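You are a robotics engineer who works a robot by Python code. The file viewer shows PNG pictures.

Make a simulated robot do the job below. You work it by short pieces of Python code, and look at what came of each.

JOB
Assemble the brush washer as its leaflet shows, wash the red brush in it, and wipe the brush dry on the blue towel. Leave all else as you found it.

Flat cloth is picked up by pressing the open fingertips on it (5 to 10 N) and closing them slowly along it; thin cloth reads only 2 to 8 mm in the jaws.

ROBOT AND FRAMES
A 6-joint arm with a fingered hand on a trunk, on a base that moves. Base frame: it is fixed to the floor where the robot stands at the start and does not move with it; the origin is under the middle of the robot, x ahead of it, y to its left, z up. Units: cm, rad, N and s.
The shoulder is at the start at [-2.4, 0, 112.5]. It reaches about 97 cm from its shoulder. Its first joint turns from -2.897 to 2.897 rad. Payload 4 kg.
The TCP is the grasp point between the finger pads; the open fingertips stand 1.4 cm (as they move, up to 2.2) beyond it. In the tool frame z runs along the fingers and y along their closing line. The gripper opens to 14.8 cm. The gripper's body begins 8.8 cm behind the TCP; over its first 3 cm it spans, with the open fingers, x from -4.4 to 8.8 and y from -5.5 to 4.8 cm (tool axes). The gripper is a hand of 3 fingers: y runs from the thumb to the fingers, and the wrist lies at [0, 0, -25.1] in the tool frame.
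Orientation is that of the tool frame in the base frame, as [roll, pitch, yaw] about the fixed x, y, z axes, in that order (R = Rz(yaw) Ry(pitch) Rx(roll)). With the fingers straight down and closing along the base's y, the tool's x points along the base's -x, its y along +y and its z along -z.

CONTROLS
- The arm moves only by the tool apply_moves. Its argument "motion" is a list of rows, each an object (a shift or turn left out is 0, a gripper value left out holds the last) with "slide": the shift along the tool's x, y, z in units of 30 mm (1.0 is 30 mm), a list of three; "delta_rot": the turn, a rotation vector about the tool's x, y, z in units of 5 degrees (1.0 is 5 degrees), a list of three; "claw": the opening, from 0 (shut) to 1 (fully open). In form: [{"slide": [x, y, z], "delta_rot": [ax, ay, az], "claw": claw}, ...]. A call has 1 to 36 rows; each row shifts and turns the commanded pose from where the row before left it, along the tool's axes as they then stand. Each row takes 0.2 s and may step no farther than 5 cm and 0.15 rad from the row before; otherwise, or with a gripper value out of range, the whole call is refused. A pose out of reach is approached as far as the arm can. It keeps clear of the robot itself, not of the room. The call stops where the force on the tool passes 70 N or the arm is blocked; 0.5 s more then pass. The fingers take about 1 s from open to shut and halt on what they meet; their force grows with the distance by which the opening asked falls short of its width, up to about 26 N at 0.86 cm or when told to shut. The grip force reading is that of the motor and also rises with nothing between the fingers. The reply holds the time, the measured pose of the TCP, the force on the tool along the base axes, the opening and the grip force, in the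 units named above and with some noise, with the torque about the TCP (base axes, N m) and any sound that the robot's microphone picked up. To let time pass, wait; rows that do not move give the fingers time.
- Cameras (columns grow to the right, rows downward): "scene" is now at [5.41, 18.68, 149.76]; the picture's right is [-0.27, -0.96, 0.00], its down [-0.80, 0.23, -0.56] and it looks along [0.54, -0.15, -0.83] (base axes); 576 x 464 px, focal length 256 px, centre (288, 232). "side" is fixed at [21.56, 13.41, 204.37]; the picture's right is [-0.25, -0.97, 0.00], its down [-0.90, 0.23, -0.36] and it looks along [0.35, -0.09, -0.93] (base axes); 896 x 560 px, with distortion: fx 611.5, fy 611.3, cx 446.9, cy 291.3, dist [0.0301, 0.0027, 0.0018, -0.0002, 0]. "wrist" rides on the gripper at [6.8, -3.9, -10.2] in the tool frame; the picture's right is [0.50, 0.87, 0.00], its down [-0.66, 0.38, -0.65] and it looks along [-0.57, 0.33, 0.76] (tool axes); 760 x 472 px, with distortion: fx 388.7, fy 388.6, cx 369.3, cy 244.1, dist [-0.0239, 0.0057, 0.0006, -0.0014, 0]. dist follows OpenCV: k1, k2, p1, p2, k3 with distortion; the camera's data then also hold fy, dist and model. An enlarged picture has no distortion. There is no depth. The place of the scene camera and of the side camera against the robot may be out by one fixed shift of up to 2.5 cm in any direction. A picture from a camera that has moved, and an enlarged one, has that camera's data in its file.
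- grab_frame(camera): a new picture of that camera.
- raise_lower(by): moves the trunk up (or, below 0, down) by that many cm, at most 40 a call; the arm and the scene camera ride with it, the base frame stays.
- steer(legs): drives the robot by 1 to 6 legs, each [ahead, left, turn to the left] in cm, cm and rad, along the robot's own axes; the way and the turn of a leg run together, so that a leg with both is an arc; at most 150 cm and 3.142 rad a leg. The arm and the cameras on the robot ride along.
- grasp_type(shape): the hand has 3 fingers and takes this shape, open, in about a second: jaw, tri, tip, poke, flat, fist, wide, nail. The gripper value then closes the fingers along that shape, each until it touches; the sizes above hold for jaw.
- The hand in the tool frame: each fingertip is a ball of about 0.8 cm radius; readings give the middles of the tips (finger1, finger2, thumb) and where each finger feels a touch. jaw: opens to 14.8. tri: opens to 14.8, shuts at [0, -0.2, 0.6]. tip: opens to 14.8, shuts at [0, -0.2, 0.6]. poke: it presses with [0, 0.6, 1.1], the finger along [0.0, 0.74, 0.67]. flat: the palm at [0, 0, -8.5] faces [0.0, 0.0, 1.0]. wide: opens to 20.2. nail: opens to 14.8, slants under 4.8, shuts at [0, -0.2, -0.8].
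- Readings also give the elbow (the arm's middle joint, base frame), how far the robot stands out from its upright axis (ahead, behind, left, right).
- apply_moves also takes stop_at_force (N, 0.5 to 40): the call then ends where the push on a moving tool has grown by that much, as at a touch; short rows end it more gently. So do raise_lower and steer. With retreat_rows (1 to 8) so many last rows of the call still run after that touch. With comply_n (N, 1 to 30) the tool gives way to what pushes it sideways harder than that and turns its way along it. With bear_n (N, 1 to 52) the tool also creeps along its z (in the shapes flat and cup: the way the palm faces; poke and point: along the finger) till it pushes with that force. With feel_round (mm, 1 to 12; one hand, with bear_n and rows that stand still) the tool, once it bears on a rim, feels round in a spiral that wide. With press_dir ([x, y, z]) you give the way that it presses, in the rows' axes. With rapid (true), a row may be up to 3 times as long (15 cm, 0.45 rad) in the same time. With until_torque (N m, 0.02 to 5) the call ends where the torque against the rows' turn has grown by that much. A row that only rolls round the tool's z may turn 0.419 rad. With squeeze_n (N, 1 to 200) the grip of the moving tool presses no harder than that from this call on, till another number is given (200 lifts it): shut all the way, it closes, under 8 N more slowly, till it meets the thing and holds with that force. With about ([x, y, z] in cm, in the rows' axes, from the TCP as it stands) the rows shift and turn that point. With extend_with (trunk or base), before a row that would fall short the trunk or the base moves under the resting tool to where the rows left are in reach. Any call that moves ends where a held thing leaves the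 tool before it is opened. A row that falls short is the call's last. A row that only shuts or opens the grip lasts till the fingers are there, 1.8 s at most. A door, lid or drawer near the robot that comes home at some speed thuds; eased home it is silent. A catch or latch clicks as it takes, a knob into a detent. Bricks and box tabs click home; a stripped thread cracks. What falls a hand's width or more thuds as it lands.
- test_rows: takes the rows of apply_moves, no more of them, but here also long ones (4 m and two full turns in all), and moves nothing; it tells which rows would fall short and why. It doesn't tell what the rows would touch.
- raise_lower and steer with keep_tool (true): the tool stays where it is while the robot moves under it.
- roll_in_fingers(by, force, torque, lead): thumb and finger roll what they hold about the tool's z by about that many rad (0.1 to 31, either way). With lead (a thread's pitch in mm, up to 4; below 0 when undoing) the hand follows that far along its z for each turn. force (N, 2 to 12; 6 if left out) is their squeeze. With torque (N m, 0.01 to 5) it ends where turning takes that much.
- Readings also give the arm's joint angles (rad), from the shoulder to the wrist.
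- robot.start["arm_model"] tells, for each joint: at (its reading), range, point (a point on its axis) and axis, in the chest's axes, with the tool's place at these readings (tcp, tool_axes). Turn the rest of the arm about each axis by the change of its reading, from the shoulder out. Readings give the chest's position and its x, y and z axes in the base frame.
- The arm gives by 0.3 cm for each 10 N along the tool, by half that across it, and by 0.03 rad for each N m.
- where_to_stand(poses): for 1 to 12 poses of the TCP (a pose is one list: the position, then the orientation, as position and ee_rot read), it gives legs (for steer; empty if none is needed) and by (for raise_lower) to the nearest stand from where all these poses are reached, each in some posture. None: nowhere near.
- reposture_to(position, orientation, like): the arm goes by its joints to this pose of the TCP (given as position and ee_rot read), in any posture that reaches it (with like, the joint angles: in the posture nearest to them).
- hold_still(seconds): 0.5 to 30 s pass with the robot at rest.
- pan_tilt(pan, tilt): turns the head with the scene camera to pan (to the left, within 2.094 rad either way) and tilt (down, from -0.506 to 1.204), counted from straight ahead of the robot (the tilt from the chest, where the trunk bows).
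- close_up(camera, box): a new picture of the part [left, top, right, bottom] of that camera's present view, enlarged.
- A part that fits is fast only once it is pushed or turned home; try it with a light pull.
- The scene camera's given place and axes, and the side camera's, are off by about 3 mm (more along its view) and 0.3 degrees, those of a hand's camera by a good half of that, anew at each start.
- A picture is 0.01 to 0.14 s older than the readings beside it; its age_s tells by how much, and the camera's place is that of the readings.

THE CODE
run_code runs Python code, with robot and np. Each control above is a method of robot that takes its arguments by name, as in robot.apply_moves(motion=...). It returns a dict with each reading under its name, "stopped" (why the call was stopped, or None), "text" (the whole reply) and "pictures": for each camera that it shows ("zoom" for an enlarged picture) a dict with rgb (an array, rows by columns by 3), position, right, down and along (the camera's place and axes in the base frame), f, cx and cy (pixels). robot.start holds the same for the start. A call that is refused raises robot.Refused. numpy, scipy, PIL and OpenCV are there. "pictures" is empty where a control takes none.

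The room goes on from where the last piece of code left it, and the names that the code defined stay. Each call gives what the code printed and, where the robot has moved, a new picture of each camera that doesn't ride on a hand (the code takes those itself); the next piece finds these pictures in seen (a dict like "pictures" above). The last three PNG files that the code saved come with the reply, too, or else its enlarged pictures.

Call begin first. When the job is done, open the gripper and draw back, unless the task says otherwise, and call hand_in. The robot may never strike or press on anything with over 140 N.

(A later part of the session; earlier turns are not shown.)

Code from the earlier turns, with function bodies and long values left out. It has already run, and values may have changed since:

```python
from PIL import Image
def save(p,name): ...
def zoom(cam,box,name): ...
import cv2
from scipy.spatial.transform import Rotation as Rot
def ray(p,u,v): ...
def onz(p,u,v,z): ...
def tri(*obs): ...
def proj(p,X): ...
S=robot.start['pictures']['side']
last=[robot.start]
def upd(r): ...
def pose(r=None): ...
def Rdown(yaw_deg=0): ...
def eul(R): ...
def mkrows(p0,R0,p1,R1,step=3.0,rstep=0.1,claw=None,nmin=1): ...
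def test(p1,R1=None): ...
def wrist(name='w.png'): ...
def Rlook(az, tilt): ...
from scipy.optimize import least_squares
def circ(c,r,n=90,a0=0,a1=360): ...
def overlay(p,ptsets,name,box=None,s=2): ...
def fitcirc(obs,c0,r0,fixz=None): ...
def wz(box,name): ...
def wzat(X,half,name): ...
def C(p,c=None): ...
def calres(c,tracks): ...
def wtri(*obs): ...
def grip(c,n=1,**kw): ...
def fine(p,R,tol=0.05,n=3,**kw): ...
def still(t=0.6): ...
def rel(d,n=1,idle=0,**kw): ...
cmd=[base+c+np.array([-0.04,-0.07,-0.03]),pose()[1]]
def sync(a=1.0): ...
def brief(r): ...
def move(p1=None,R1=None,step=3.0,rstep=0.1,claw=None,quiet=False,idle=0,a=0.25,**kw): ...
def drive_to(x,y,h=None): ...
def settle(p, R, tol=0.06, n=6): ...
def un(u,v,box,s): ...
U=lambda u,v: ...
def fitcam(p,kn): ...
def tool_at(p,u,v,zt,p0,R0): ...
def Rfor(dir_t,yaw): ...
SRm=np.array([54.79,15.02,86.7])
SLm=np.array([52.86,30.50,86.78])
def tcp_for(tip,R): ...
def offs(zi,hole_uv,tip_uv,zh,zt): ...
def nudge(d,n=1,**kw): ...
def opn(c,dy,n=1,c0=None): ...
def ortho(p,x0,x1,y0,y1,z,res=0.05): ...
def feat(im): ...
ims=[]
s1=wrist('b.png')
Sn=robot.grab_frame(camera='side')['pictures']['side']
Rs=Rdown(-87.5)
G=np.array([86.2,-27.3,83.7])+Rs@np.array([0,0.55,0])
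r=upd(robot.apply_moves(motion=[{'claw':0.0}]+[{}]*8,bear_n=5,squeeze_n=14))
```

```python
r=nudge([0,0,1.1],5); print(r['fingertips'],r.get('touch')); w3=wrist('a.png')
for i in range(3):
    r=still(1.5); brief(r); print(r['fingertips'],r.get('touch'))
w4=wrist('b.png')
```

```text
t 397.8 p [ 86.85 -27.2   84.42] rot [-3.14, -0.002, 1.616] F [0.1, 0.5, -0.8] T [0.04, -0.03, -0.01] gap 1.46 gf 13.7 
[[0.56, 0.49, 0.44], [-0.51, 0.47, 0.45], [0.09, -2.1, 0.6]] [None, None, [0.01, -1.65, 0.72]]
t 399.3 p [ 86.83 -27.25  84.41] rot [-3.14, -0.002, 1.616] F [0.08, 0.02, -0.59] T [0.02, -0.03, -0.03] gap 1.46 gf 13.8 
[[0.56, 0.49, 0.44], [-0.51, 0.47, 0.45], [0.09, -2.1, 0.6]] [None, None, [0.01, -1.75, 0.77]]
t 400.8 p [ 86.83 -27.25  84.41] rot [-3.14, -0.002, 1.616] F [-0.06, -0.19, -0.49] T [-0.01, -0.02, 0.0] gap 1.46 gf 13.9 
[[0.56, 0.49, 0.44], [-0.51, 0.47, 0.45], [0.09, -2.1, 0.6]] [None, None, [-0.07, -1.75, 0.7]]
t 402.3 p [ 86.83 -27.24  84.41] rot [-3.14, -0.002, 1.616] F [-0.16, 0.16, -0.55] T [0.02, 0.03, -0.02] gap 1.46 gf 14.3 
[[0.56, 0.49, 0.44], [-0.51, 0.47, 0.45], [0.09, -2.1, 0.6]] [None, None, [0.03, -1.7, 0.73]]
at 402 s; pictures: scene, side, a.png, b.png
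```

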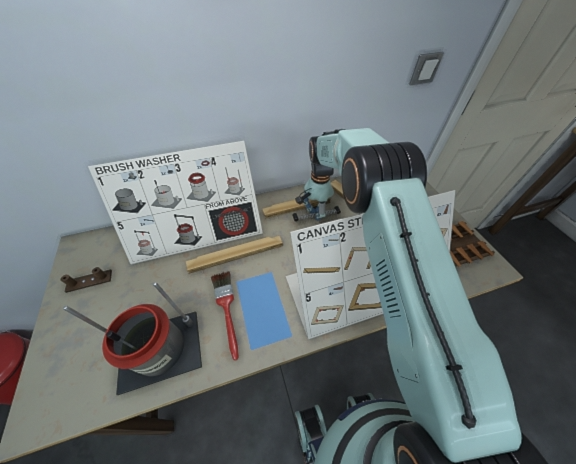

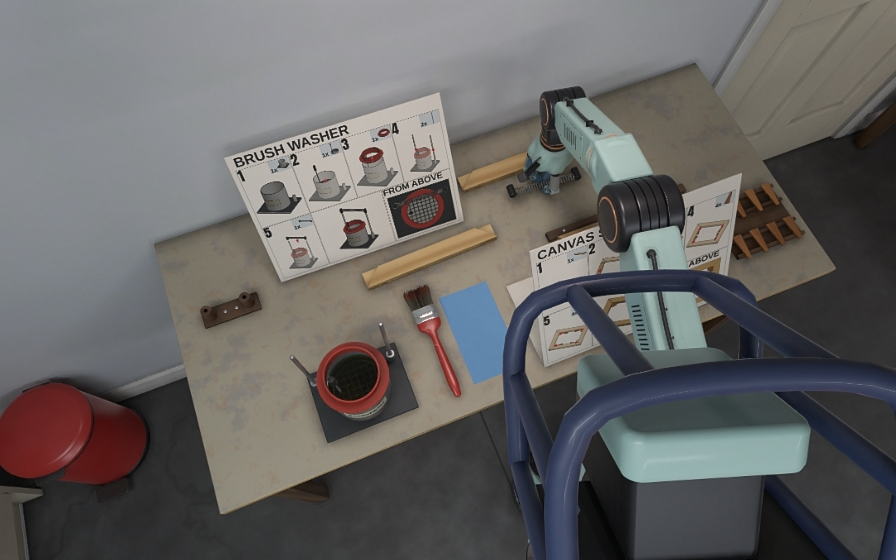

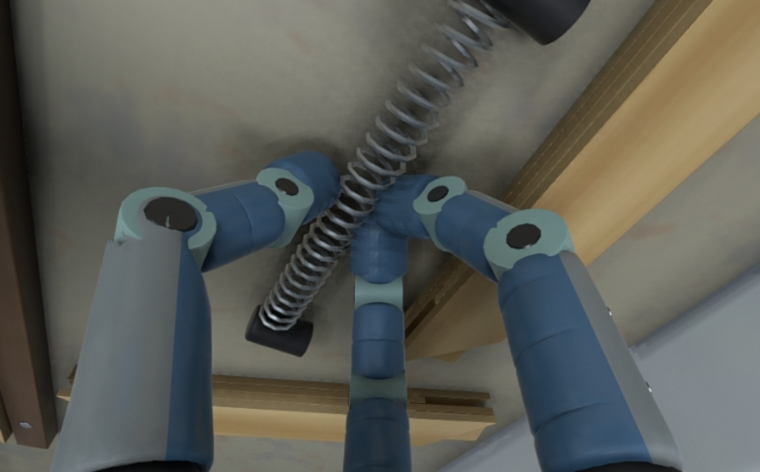

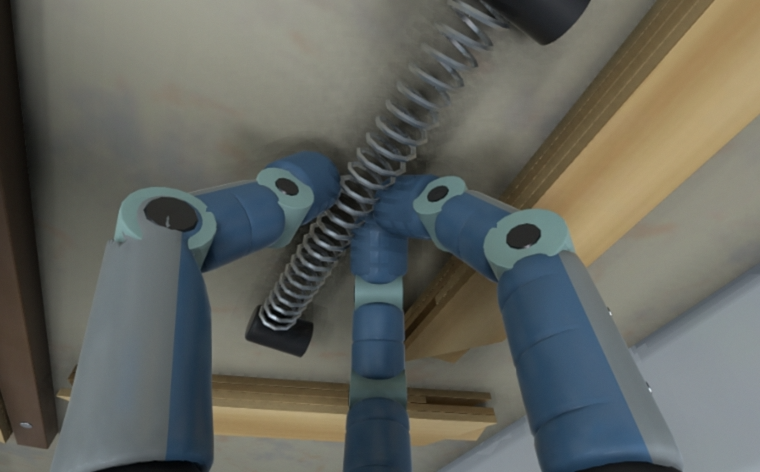

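```python
r=nudge([-1,0,1.0],3)
rows=[]
for k in range(4): rows+=[{'slide':[0.25,0,0]}]*2+[{'slide':[-0.25,0,0]}]*4+[{'slide':[0.25,0,0]}]*2
r=upd(robot.apply_moves(motion=rows)); brief(r); print(r['fingertips'],r.get('touch'))
w5=wrist('a.png')
AM=robot.start['arm_model']; qa=np.array(AM['at']); rng=np.array(AM['range'])
def fk(q,chest=None):
    if chest is None: chest=(np.array(last[0]['chest position']),np.array(last[0]['chest axes']).T)
    Rr_=np.eye(3); t=np.zeros(3); pts=[]
    for i in range(7):
        pt=np.array(AM['point'][i]); pts.append(Rr_@pt+t)
        if i==2: continue
        Rj=Rot.from_rotvec(np.array(AM['axis'][i])*(q[i]-qa[i])).as_matrix()
        t=t+Rr_@(pt-Rj@pt); Rr_=Rr_@Rj
    p=Rr_@np.array(AM['tcp'])+t; Rt=Rr_@np.array(AM['tool_axes']).T
    c,M=chest
    return c+M@p, M@Rt, [c+M@x for x in pts]
print(fk(last[0]['joint angles'])[:2],pose())
def chest_at(x,y,h,dz=0):
    Rz=Rot.from_euler('z',h).as_matrix()
    return np.array([x,y,113+dz])+Rz@np.array([-5.3,0.05,0]), Rz@np.array([[0.9912,0,-0.1322],[0,1,0],[0.1322,0,0.9912]]).T
def ik(p,R,q0,chest=None):
    def res(q):
        a,b,_=fk(np.r_[q[:2],0,q[2:]],chest); return np.r_[a-p,30*Rot.from_matrix(b.T@R).as_rotvec()]
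    s=least_squares(res,np.r_[q0[:2],q0[3:]]); q=np.r_[s.x[:2],0,s.x[2:]]
    return q,s.cost,bool(np.all(q>=rng[:,0]-1e-9)&np.all(q<=rng[:,1]+1e-9))
def Rhor(az,pitch=0):
    # tool z level at azimuth az (pitch>0: pointing down), tool y down
    z=np.array([np.cos(np.radians(az))*np.cos(np.radians(pitch)),np.sin(np.radians(az))*np.cos(np.radians(pitch)),-np.sin(np.radians(pitch))])
    x=np.array([np.sin(np.radians(az)),-np.cos(np.radians(az)),0]); return np.stack([x,np.cross(z,x),z],1)
for (x,y,h) in [(-12,17,0),(-10,35,0),(-5,40,0),(0,45,0),(-5,0,0),(0,-5,0),(5,-12,0)]:
    ch=chest_at(x,y,h); sgn=1 if y>17 else -1
    q=np.array([0.3*sgn,0,0,1.5,0,1.4,2.7*sgn]); out=[]
    for pit,z in [(90,124),(60,122),(30,118),(0,114),(0,105)]:
        q,c,ok=ik(np.array([53.3,22.7,z]),Rhor(7,pit),q,ch); out.append((np.round(q,2).tolist(),ok,round(c,2)))
    print((x,y)); [print('   ',o) for o in out]
```

```text
t 403.3 p [ 85.6  -27.28  85.47] rot [3.141, 0.0, 1.616] F [-0.4, 0.4, -0.7] T [0.0, -0.05, -0.03] gap 1.46 gf 13.5 
t 410.1 p [ 85.83 -27.33  85.52] rot [-3.14, 0.0, 1.616] F [0.2, -0.4, 0.4] T [0.01, 0.0, 0.01] gap 1.5 gf 13.7 
[[0.56, 0.49, 0.44], [-0.51, 0.47, 0.45], [0.09, -2.1, 0.6]] [None, None, [-0.03, -1.7, 0.71]]
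(array([ 85.8 , -27.34,  85.44]), array([[-0.05,  1.  ,  0.  ],
       [ 1.  ,  0.05, -0.  ],
       [-0.  ,  0.  , -1.  ]])) (array([ 85.83, -27.33,  85.52]), array([[-0.05,  1.  , -0.  ],
       [ 1.  ,  0.05, -0.  ],
       [-0.  , -0.  , -1.  ]]))
(-12, 17)
    ([-0.09, 0.83, 0.0, 0.21, -0.01, 1.89, -3.18], False, np.float64(6.88))
    ([-0.08, 1.31, 0.0, -0.79, 0.01, 1.97, -3.18], False, np.float64(0.0))
    ([-0.07, 1.74, 0.0, -1.43, 0.04, 1.65, -3.17], False, np.float64(0.0))
    ([-0.06, 2.19, 0.0, -1.67, 0.08, 0.92, -3.2], False, np.float64(0.0))
    ([-0.06, 2.39, 0.0, -1.64, 0.1, 0.7, -3.22], False, np.float64(0.0))
(-10, 35)
    ([0.2, 0.83, 0.0, 0.21, 0.03, 1.91, 2.83], True, np.float64(4.36))
    ([0.28, 1.32, 0.0, -0.81, 0.25, 2.0, 2.92], False, np.float64(0.0))
    ([0.35, 1.75, 0.0, -1.41, 0.43, 1.66, 2.98], False, np.float64(0.0))
    ([0.37, 2.19, 0.0, -1.64, 0.6, 0.97, 2.82], False, np.float64(0.0))
    ([0.36, 2.38, 0.0, -1.62, 0.7, 0.79, 2.66], False, np.float64(0.0))
(-5, 40)
    ([0.3, 0.82, 0.0, 0.21, 0.04, 1.98, 2.74], True, np.float64(0.06))
    ([0.41, 0.25, 0.0, 1.38, 0.37, 0.96, 2.48], True, np.float64(0.0))
    ([0.5, 0.15, 0.0, 1.93, 1.63, 0.57, 1.22], True, np.float64(0.0))
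    ([0.52, 0.41, 0.0, 2.14, 2.46, 1.24, 0.34], True, np.float64(0.0))
    ([0.51, 0.64, 0.0, 2.12, 2.5, 1.39, 0.21], True, np.float64(0.0))
(0, 45)
    ([0.42, 0.56, 0.0, 0.71, 0.05, 1.75, 2.61], True, np.float64(0.0))
    ([0.55, 0.19, 0.0, 1.48, 0.46, 0.98, 2.3], True, np.float64(0.0))
    ([0.67, 0.13, 0.0, 1.98, 1.58, 0.71, 1.18], True, np.float64(0.0))
    ([0.7, 0.4, 0.0, 2.19, 2.3, 1.33, 0.39], True, np.float64(0.0))
    ([0.68, 0.64, 0.0, 2.16, 2.34, 1.46, 0.23], True, np.float64(0.0))
(-5, 0)
    ([-0.39, 0.83, 0.0, 0.21, -0.05, 1.95, -2.9], True, np.float64(1.14))
    ([-0.45, 1.36, 0.0, -0.92, -0.24, 2.07, -3.0], False, np.float64(0.0))
    ([-0.5, 1.78, 0.0, -1.5, -0.36, 1.71, -3.06], False, np.float64(0.0))
    ([-0.51, 2.23, 0.0, -1.74, -0.46, 0.98, -2.94], False, np.float64(0.0))
    ([-0.49, 2.44, 0.0, -1.71, -0.54, 0.78, -2.81], False, np.float64(0.0))
(0, -5)
    ([-0.5, 0.72, 0.0, 0.42, -0.07, 1.89, -2.79], True, np.float64(0.0))
    ([-0.59, 0.22, 0.0, 1.43, -0.37, 0.92, -2.54], True, np.float64(0.0))
    ([-0.67, 0.13, 0.0, 1.98, -1.72, 0.52, -1.19], True, np.float64(0.0))
    ([-0.68, 0.4, 0.0, 2.2, -2.55, 1.24, -0.31], True, np.float64(0.0))
    ([-0.66, 0.63, 0.0, 2.18, -2.6, 1.42, -0.19], True, np.float64(0.0))
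(5, -12)
    ([-0.65, 0.66, 0.0, 0.55, -0.08, 1.82, -2.64], True, np.float64(0.0))
    ([-0.78, 0.24, 0.0, 1.43, -0.47, 0.99, -2.33], True, np.float64(0.0))
    ([-0.88, 0.17, 0.0, 1.95, -1.6, 0.7, -1.2], True, np.float64(0.0))
    ([-0.89, 0.44, 0.0, 2.16, -2.34, 1.31, -0.4], True, np.float64(0.0))
    ([-0.87, 0.66, 0.0, 2.14, -2.39, 1.45, -0.25], True, np.float64(0.0))
at 410 s; pictures: scene, side, a.png
```

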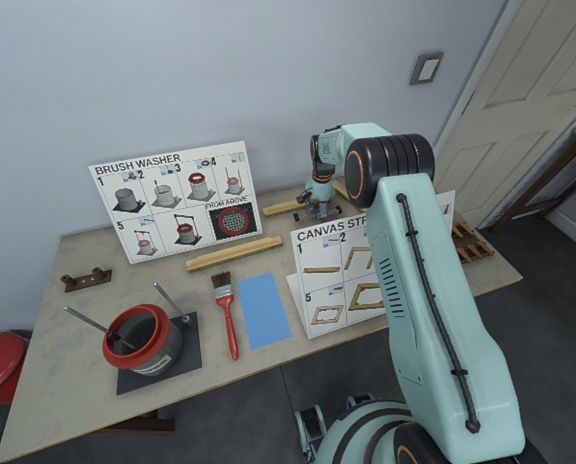

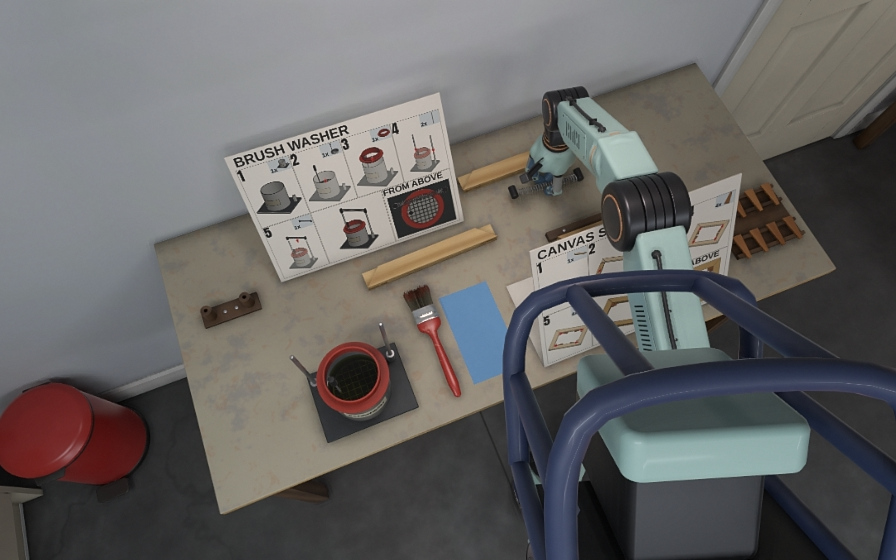

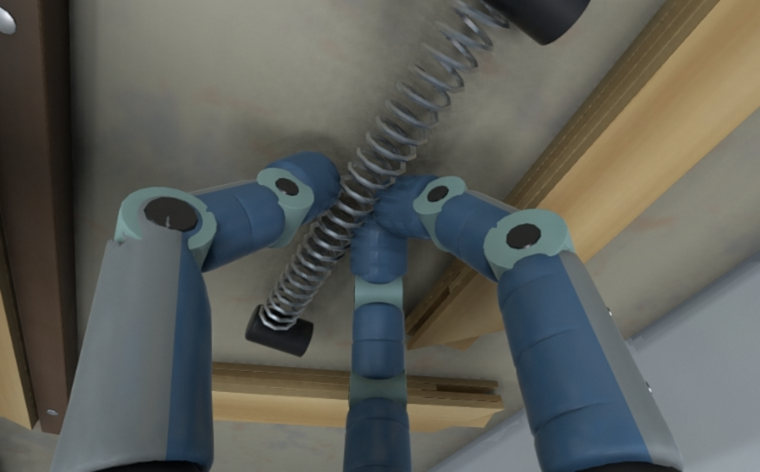

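```python
def go(*a,**k):
    r=move(*a,**k)
    if r['stopped']: raise RuntimeError(r['stopped'])
    return r
go([83,-27,100],Rs,step=1.5)
go([77,-27,117],Rs,step=2)
go([62,-22,121],Rs,step=2)
print(last[0]['fingertips'])
drive_to(0,-6,0.0)
print(last[0]['fingertips'])
r=upd(robot.pan_tilt(pan=0.15,tilt=0.85))
w5=wrist('a.png')
```

```text
t 412.6 p [ 83.1  -26.99  99.7 ] rot [3.141, 0.0, 1.616] F [0.9, 0.4, -0.4] T [0.01, -0.01, -0.01] gap 1.5 gf 14.2 
t 415.0 p [ 76.92 -27.04 116.87] rot [3.141, -0.002, 1.616] F [0.1, -0.7, -0.6] T [0.01, 0.0, 0.01] gap 1.5 gf 14.2 
t 417.2 p [ 62.   -21.95 120.96] rot [3.141, 0.0, 1.616] F [0.2, -0.2, -0.1] T [0.02, 0.05, -0.02] gap 1.5 gf 13.7 
[[0.56, 0.49, 0.44], [-0.51, 0.47, 0.45], [0.09, -2.1, 0.6]]
t 420.0 p [ 39.75  -3.67 120.86] rot [-3.141, -0.001, 1.609] F [0.4, -0.3, -1.4] T [0.0, -0.04, 0.01] gap 1.5 gf 14.0 
robot [0.25, -5.7, 0.01]
[[0.56, 0.49, 0.44], [-0.51, 0.47, 0.45], [0.09, -2.1, 0.6]]
at 421 s; pictures: scene, side, a.png
```

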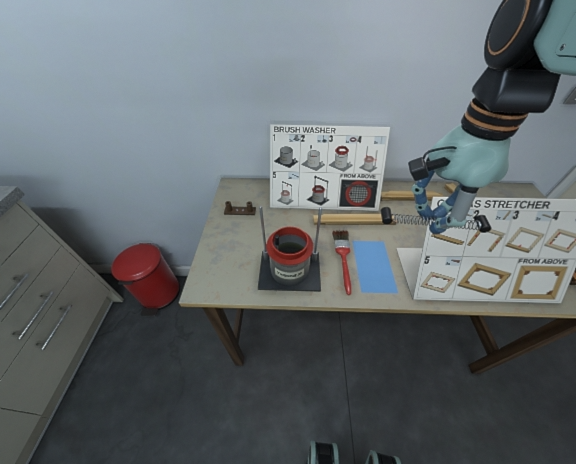

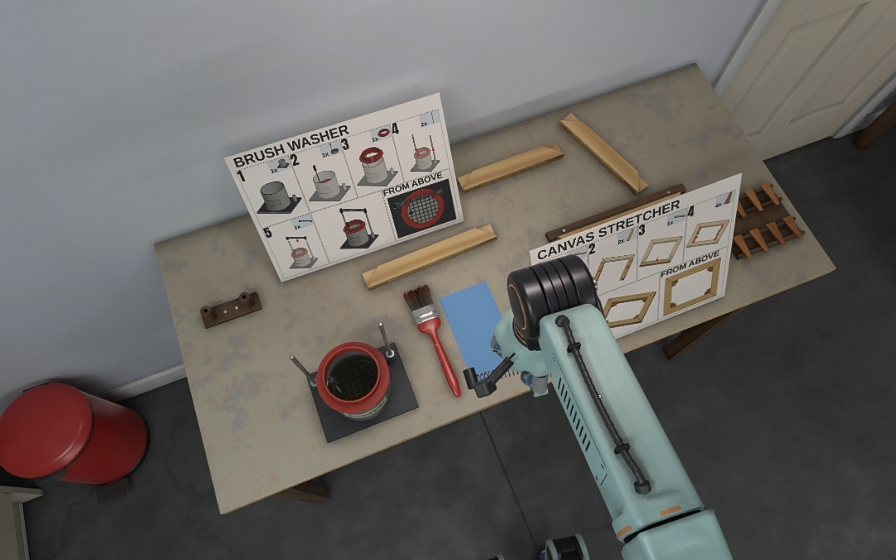

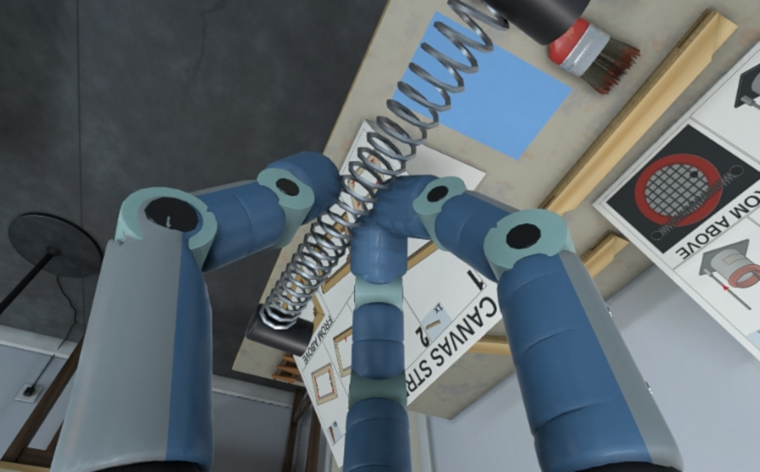

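```python
go([48,14,120],Rdown(0),rstep=0.1)
go([50,24,120],Rdown(60),rstep=0.1)
go([50,24,120],Rhor(7,75),rstep=0.1); print(last[0]['joint angles'])
test([54,24,118],Rhor(7,35)); 
go([54,24,118],Rhor(7,35),rstep=0.07); print(last[0]['joint angles'])
test([54,23,114],Rhor(7,0))
go([54,23,114],Rhor(7,0),rstep=0.07); print(last[0]['joint angles'],last[0]['fingertips'])
still(); w6=wrist('a.png')
```

```text
t 424.8 p [ 47.97  14.09 120.17] rot [3.138, 0.0, 3.137] F [-0.4, -0.2, -0.8] T [0.01, -0.01, 0.01] gap 1.5 gf 13.4 
t 427.5 p [ 49.97  23.89 120.18] rot [3.14, 0.003, -2.096] F [0.1, -0.1, -1.0] T [0.03, 0.0, 0.04] gap 1.5 gf 14.0 
t 429.5 p [ 50.05  24.18 120.18] rot [-2.875, 0.001, -1.447] F [0.1, -0.4, -0.8] T [-0.03, 0.01, 0.04] gap 1.5 gf 14.1 
[-0.602, 0.328, 0.0, 1.255, -0.208, 1.216, -2.618]
every row is in reach
fingertips at the last pose, as now bent (base frame): [[54.1, 23.4, 117.2], [54.0, 24.4, 117.2], [55.7, 24.1, 119.4]]
t 431.9 p [ 54.12  24.13 118.1 ] rot [-2.186, 0.001, -1.447] F [0.3, 0.3, -0.8] T [-0.01, -0.01, 0.0] gap 1.49 gf 13.8 
[-0.679, 0.168, 0.0, 1.854, -1.381, 0.51, -1.513]
every row is in reach
fingertips at the last pose, as now bent (base frame): [[54.4, 22.5, 113.5], [54.3, 23.5, 113.5], [54.5, 23.0, 116.2]]
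t 434.1 p [ 53.98  23.14 113.92] rot [-1.569, 0.005, -1.449] F [0.1, -0.2, -0.9] T [0.01, -0.01, 0.01] gap 1.46 gf 14.0 
[-0.682, 0.412, 0.0, 2.164, -2.539, 1.229, -0.321] [[0.56, 0.49, 0.44], [-0.51, 0.47, 0.45], [0.09, -2.1, 0.6]]
at 435 s; pictures: scene, side, a.png
```

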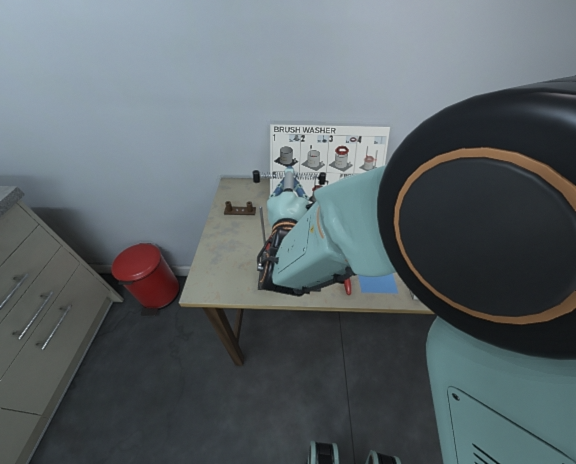

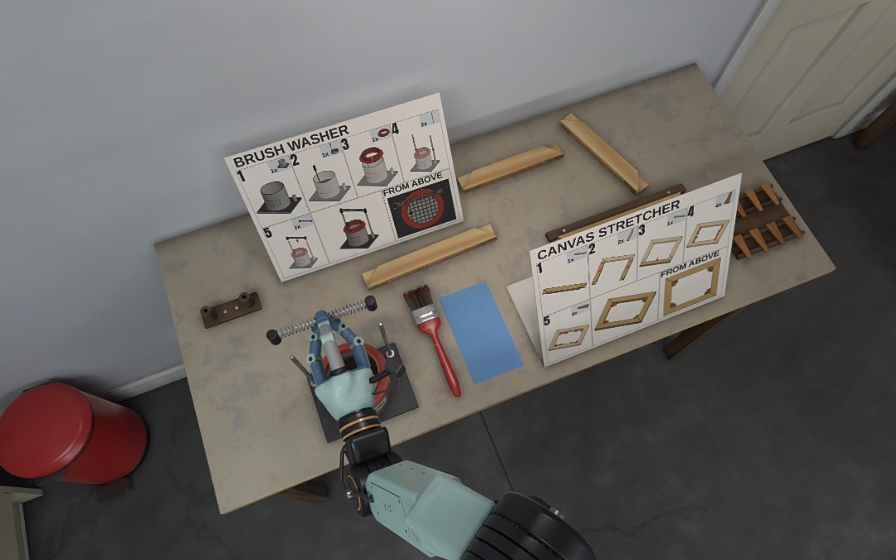

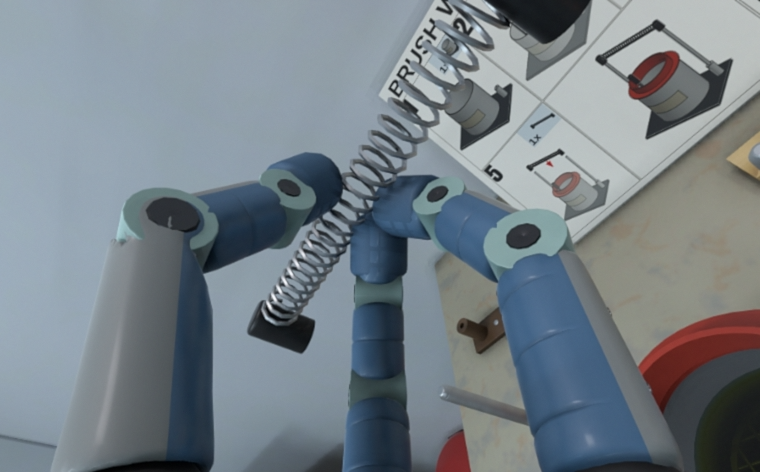

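```python
Rh=Rhor(6.8,0)
go([53.2,22.74,108.4],Rh,step=1.2); still(); brief(last[0])
wa=wrist('a.png')
wl=wz([220,270,400,390],'b.png')
sd=zoom('side',[270,300,410,390],'c.png')
```

```text
t 436.0 p [ 53.07  22.71 108.34] rot [-1.569, 0.003, -1.45] F [0.5, -0.6, 0.0] T [-0.02, 0.02, 0.02] gap 1.46 gf 14.4 
t 436.6 p [ 53.08  22.71 108.35] rot [-1.569, 0.005, -1.45] F [-0.21, 0.08, -0.52] T [0.04, -0.01, 0.02] gap 1.46 gf 14.5
at 437 s; pictures: scene, side, a.png, b.png, c.png
```

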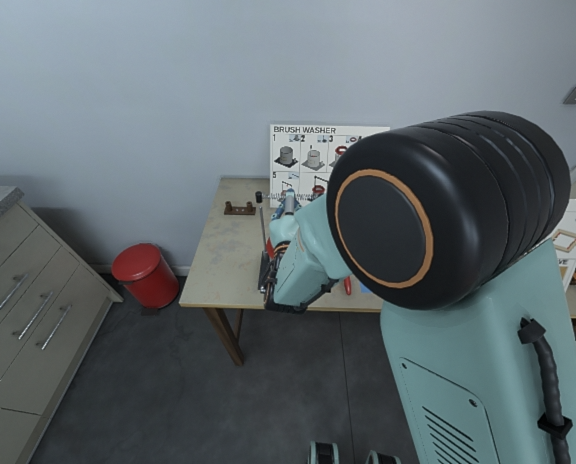

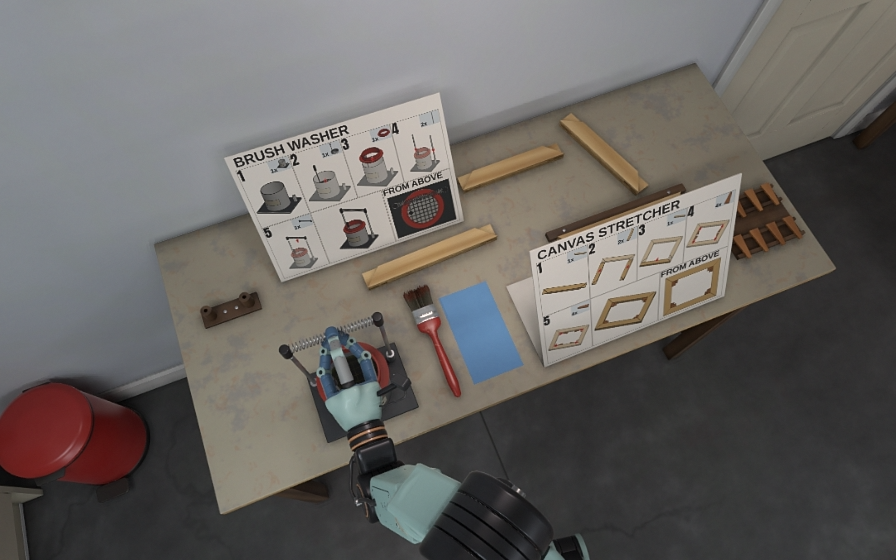

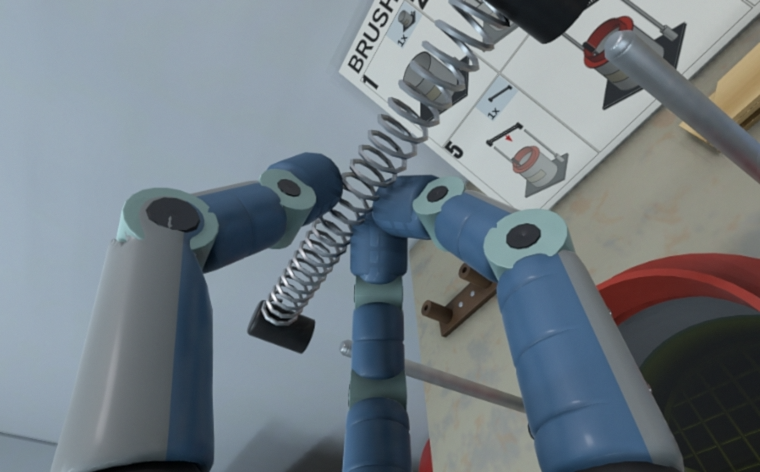

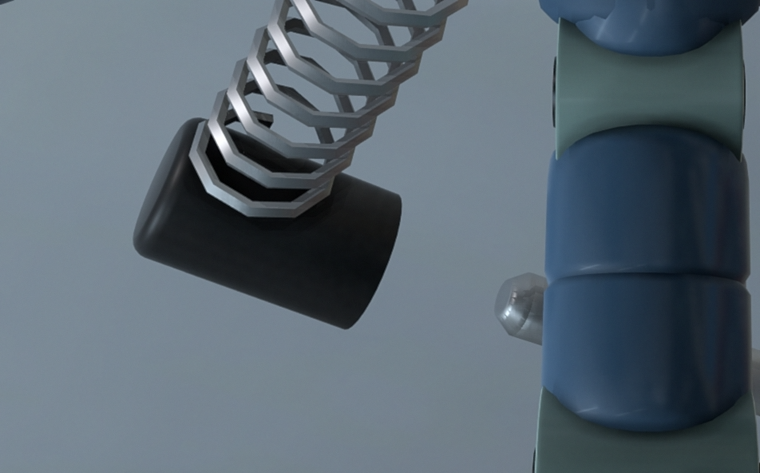

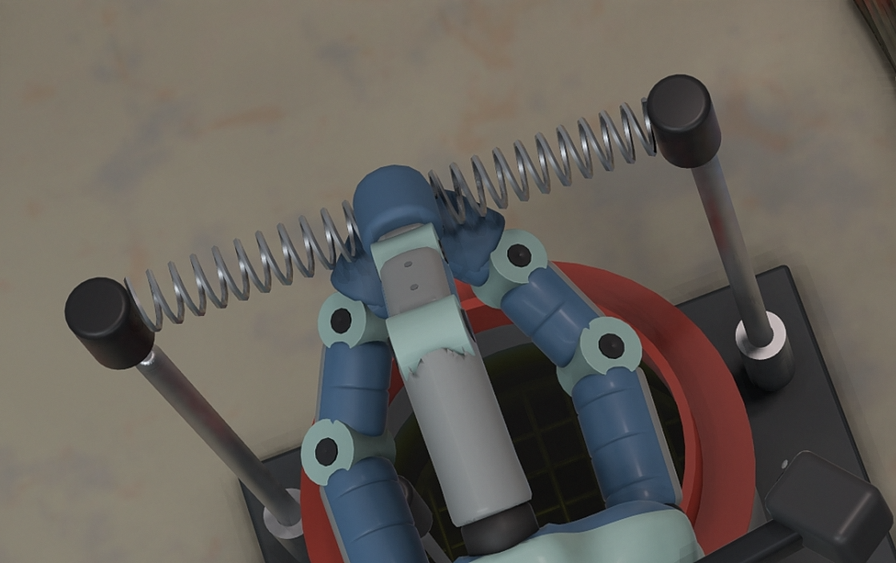

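```python
wr=wz([490,0,680,118],'a.png'); pA,RA=pose()
nudge([0,0,3],3); still(0.5)
sd2=zoom('side',[270,300,410,390],'b.png'); pB,RB=pose()
```

```text
t 437.6 p [ 53.17  22.73 111.56] rot [-1.57, 0.005, -1.45] F [0.7, -0.5, -0.3] T [-0.02, 0.01, -0.02] gap 1.46 gf 13.8
at 438 s; pictures: scene, side, a.png, b.png
```

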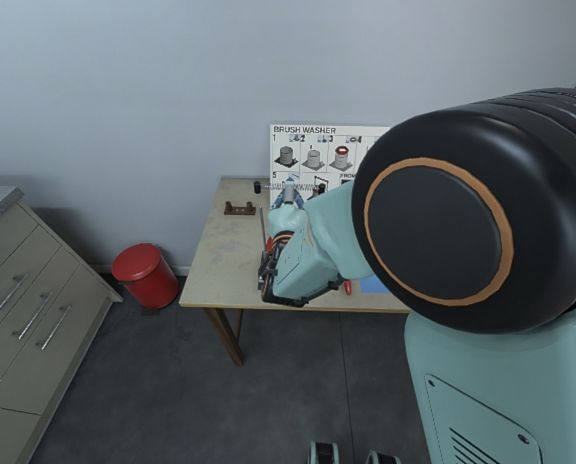

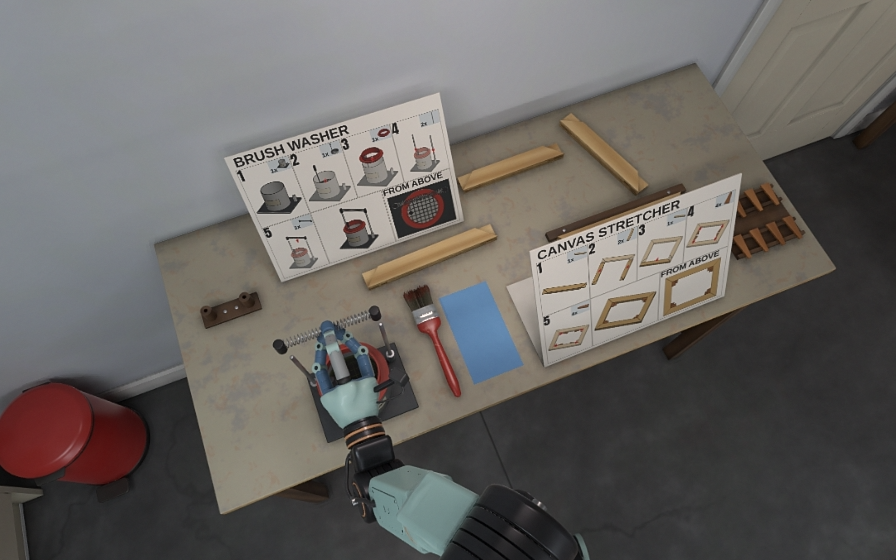

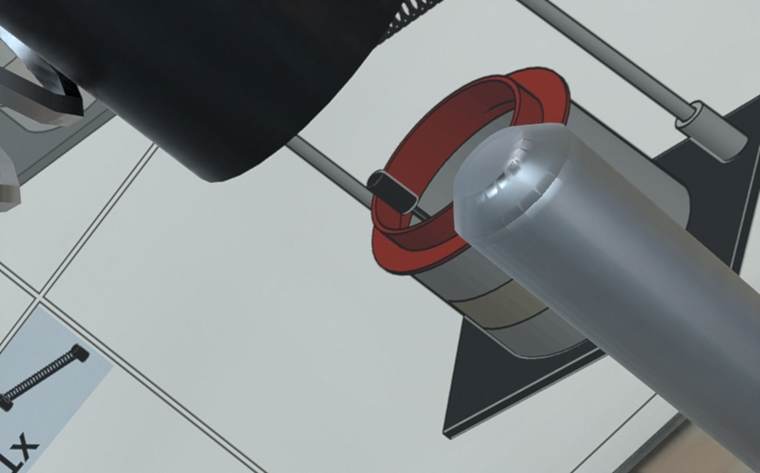

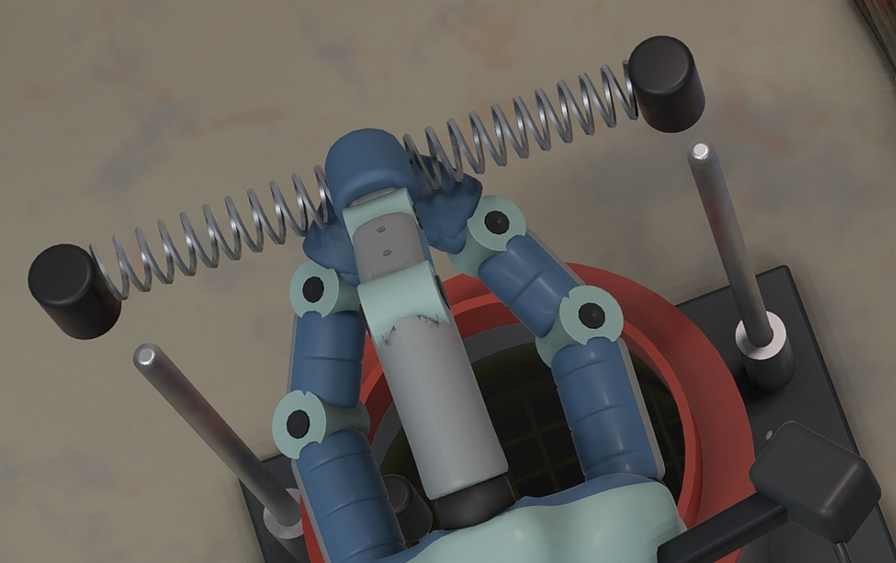

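```python
def spring_pts(x):
    c=x[:3]; Rq=Rot.from_rotvec(x[3:6]).as_matrix(); h=x[6]; L=x[7]
    ax=Rq[:,0]; dn=Rq[:,1]
    return dict(Lt=c-h*ax-0.9*dn,Lb=c-h*ax+(L-0.9)*dn,Rt=c+h*ax-0.9*dn,Rb=c+h*ax+(L-0.9)*dn),Rq
def sres(x):
    P,Rq=spring_pts(x); rl=x[8:11]; rr=x[11:14]; cs=x[14:20]; dB=x[20:23]
    W=lambda k,p=pA,R=RA:p+R@P[k]
    o=[]
    def ob(cam,X,uv,s): o.extend((proj(cam,X)[0]-uv)/s)
    a=C(sd,cs); b=C(sd2,cs)
    for k,uv in dict(Lt=(97,309),Lb=(122.5,338),Rt=(679,105),Rb=(689,136)).items(): ob(a,W(k),uv,1.5)
    for k,uv in dict(Lt=(61,275),Lb=(88,307),Rt=(661,67),Rb=(672,100)).items(): ob(b,W(k,pB+dB,RB),uv,1.5)
    ob(b,rl,(146,355),1); ob(b,rr,(701,151),1); ob(b,SRm,(761,335),3); ob(b,SLm,(287,513),4)
    ob(C(wl),W('Lb'),(374.5,262.5),2); ob(C(wl),W('Lt'),(160,182),4); ob(C(wl),rl,(505,302),3); ob(C(wr),rr,(491,167),4)
    t=np.linspace(0,2*np.pi,360); rim=pA+(RA@(P['Rb'][:,None]+0.81*(np.outer(Rq[:,0],np.cos(t))+np.outer(Rq[:,2],np.sin(t))))).T
    uv=proj(C(wr),rim)
    for q in [(212,181),(290,140),(370,55)]: o.append(np.min(np.linalg.norm(uv-q,axis=1))/4)
    o.extend((rl-[52.95,30.54,105.7])/0.25); o.extend((rr-[54.79,15.1,105.7])/0.25); o.append((rl[2]-rr[2])/0.05)
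    o.extend(cs[:3]/1.5); o.extend(cs[3:]/0.006); o.extend(dB/0.05); o.extend((x[:3]-[0,-0.8,0.67])/[0.5,0.15,0.15])
    return np.array(o)
x0=np.r_[0,-0.8,0.67,0,0,0,7.78,2.8,52.95,30.54,105.7,54.79,15.1,105.7,np.zeros(9)]
s=least_squares(sres,x0,diff_step=None,x_scale=[.1]*3+[.01]*3+[.1]*8+[.1]*3+[.002]*3+[.1]*3); X=s.x
print(X[:3],np.degrees(X[3:6]),X[6:8],X[8:11],X[11:14],X[14:17],np.linalg.norm(X[8:11]-X[11:14])); print(np.round(s.fun,1))
P,Rq=spring_pts(X)
for k in P: print(k,pA+RA@P[k])
```

```text
[-0.07 -0.9   0.8 ] [-0.87  0.7  -0.16] [7.79 2.69] [ 52.92  30.42 105.78] [ 54.8   14.95 105.77] [ 1.41 -0.37 -0.13] 15.587152508003708
[-0.   0.2  0.1 -0.  -0.4 -0.2  0.2  1.2 -0.   0.3  0.3 -0.8 -0.1 -1.2  0.4  0.2 -0.1  0.3 -0.   0.  -0.4 -0.1  0.2 -0.1 -0.3 -0.6  0.2  1.7  0.2 -0.4 -0.
  0.   0.1  0.4  0.3 -0.1 -0.5  0.3  0.1 -0.6  0.3  0.1  0.9 -0.2 -0.1 -1.  -0.  -0.1 -1.7  1.2 -0.5 -0.1 -0.6  0.8]
Lt [ 53.03  30.62 110.16]
Lb [ 52.99  30.62 107.47]
Rt [ 54.72  15.12 110.13]
Rb [ 54.68  15.12 107.44]
at 438 s; pictures: none, as the robot has not moved
```

```python
rl=X[8:11].copy(); rr=X[11:14].copy()
ax=(rr-rl); ax[2]=0; ax/=np.linalg.norm(ax); dn=np.array([0,0,-1.]); Rw=np.stack([ax,dn,np.cross(ax,dn)],1)
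Rh=Rw@Rq.T; mb=(P['Lb']+P['Rb'])/2; rm=(rl+rr)/2
def caperr():
    p,R=pose(); return p+R@P['Lb']-rl, p+R@P['Rb']-rr
for i in range(6):
    move(rm+[0,0,1.2+0.02*i]-Rh@mb,Rh@Rot.from_rotvec([0.002*(-1)**i,0,0]).as_matrix(),step=1,quiet=True,a=0.4); still(0.5)
    e=Rot.from_matrix(Rh.T@pose()[1]).as_rotvec(); print(np.round(e,4).tolist(),caperr())
    if abs(e[1])<0.005 and abs(e[2])<0.008 and abs(e[0])<0.01: break
for i in range(5):
    tp=rm+[0,0,0.4]-pose()[1]@mb
    nudge(tp-cmd[0]+[0,0,0.02*(-1)**i],3 if i==0 else 1); e=caperr(); print(e)
    if np.linalg.norm(((e[0]+e[1])/2)[:2])<0.08: break
still(0.5)
wl2=wz([220,270,400,390],'a.png'); wr2=wz([490,0,680,118],'b.png'); sd3=zoom('side',[270,300,410,390],'c.png')
```

```text
[0.0005, 0.0047, 0.0032] (array([0.05, 0.09, 1.2 ]), array([-0.02,  0.08,  1.15]))
t 440.7 p [ 53.08  22.41 107.13] rot [-1.555, 0.004, -1.44] F [0.6, -0.2, -0.2] T [0.01, 0.0, 0.02] gap 1.46 gf 13.6 
(array([ 0.01, -0.11,  0.48]), array([-0.04, -0.11,  0.47]))
t 441.3 p [ 52.96  22.48 106.94] rot [-1.555, 0.004, -1.44] F [0.0, -0.9, -0.2] T [0.02, 0.02, 0.01] gap 1.46 gf 13.9 
(array([-0.11, -0.04,  0.29]), array([-0.16, -0.04,  0.28]))
t 442.0 p [ 53.13  22.47 107.12] rot [-1.555, 0.004, -1.442] F [0.2, -0.9, -0.7] T [-0.01, -0.01, 0.01] gap 1.46 gf 13.8 
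(array([ 0.07, -0.05,  0.47]), array([-0.  , -0.05,  0.46]))
at 442 s; pictures: scene, side, a.png, b.png, c.png
```

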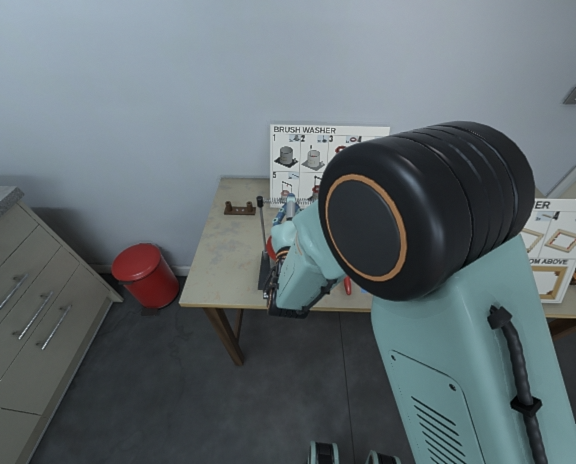

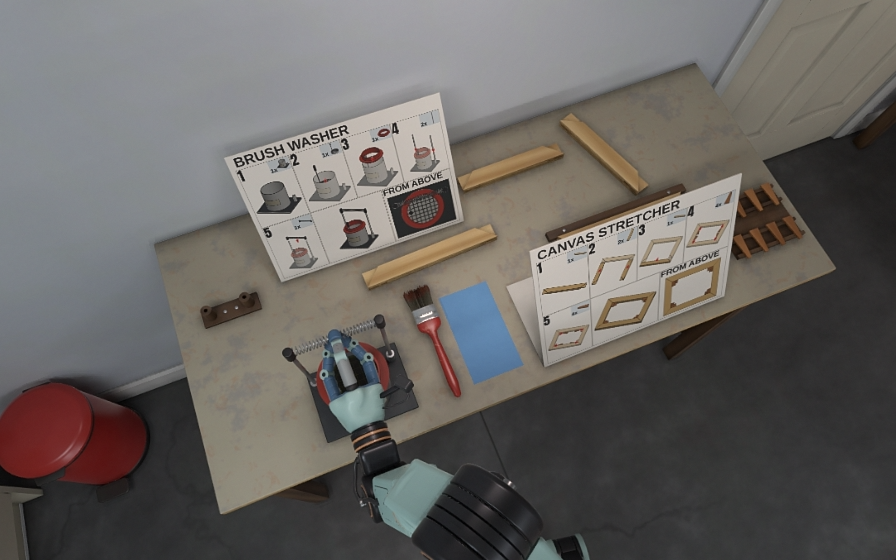

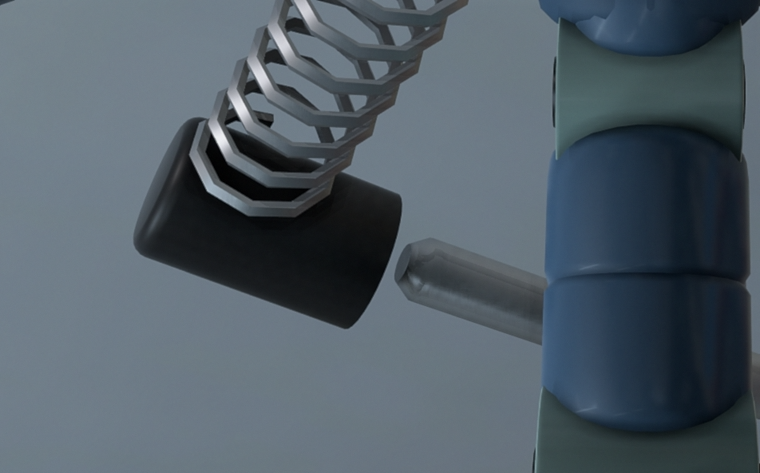

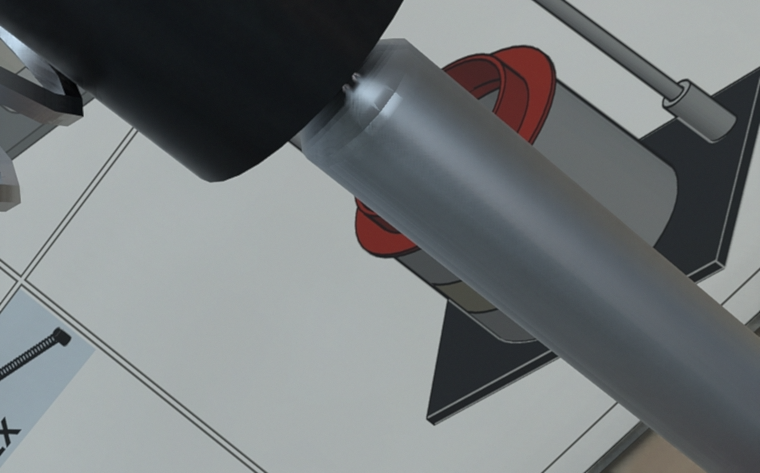

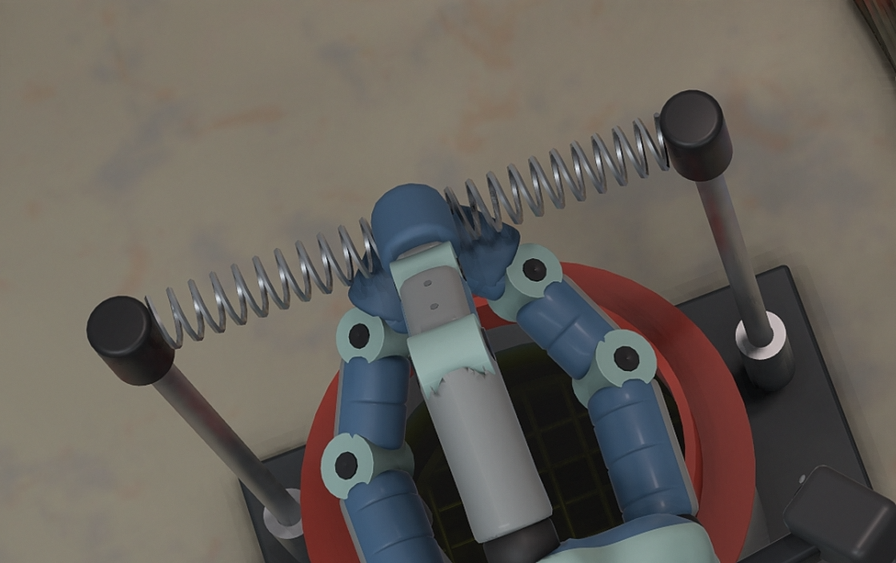

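```python
tp=pose()[0]+[0.04,0.0,0]
d=tp-cmd[0]; print(d)
r=nudge([d[0],d[1],-1.3],13,stop_at_force=3); still(0.5); brief(last[0]); print(caperr(),last[0]['fingertips'])
wl2=wz([220,270,400,390],'a.png'); wr2=wz([490,0,680,118],'b.png')
```

```text
[ 0.02 -0.04 -0.  ]
t 445.4 p [ 53.12  22.55 105.88] rot [-1.555, 0.006, -1.44] F [-0.9, 0.1, 0.4] T [-0.02, 0.02, 0.0] gap 1.46 gf 13.8 
t 445.9 p [ 53.12  22.55 105.89] rot [-1.555, 0.004, -1.442] F [0.1, 0.02, -0.39] T [-0.01, 0.0, -0.02] gap 1.46 gf 13.7 
(array([ 0.06,  0.03, -0.76]), array([-0.01,  0.03, -0.77])) [[0.56, 0.49, 0.44], [-0.51, 0.47, 0.45], [0.09, -2.1, 0.6]]
at 446 s; pictures: scene, side, a.png, b.png
```

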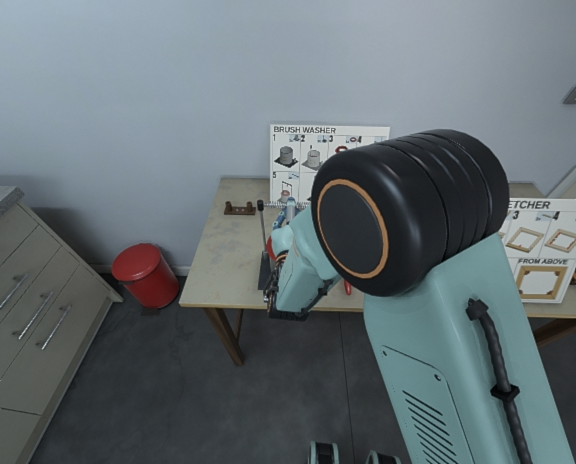

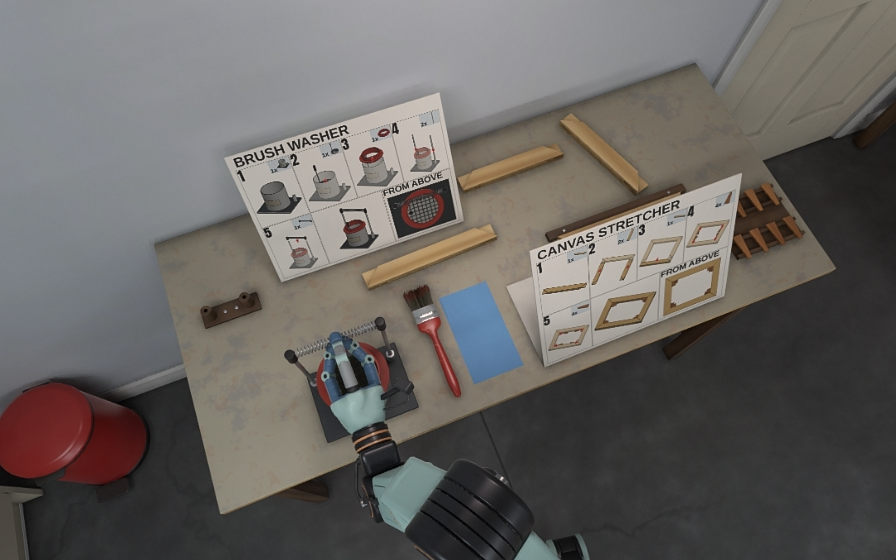

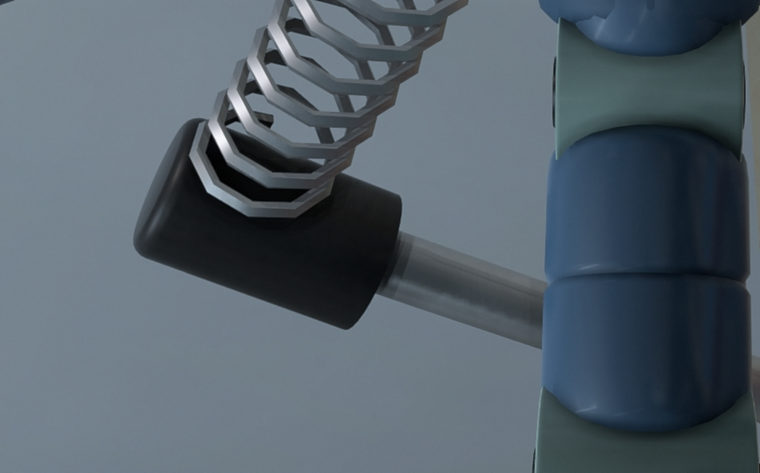

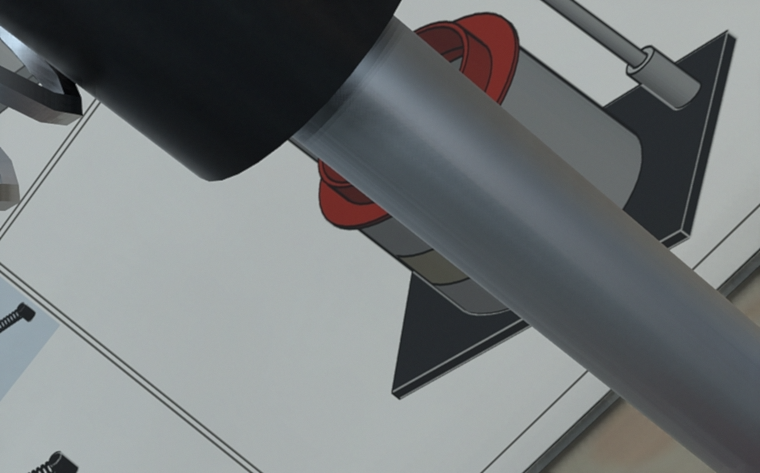

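```python
r=nudge([0,0,-2.2],20,stop_at_force=5); still(0.5); brief(last[0]); print(caperr(),last[0]['fingertips'],last[0].get('touch'))
w=wrist('a.png')
```

```text
t 449.3 p [ 53.17  22.46 104.61] rot [-1.553, 0.004, -1.44] F [0.2, 0.4, 1.6] T [0.02, -0.02, 0.04] gap 1.47 gf 14.0 STOP: stopped in row 15: the force on the tool changed by as much as was asked; the commanded po
t 449.8 p [ 53.17  22.46 104.61] rot [-1.553, 0.004, -1.44] F [-0.2, 0.15, 1.74] T [0.0, -0.01, 0.02] gap 1.47 gf 14.3 
(array([ 0.1 , -0.06, -2.04]), array([ 0.06, -0.06, -2.05])) [[0.55, 0.44, 0.41], [-0.52, 0.35, 0.33], [0.09, -2.1, 0.6]] [None, None, [0.06, -1.68, 0.72]]
at 450 s; pictures: scene, side, a.png
```

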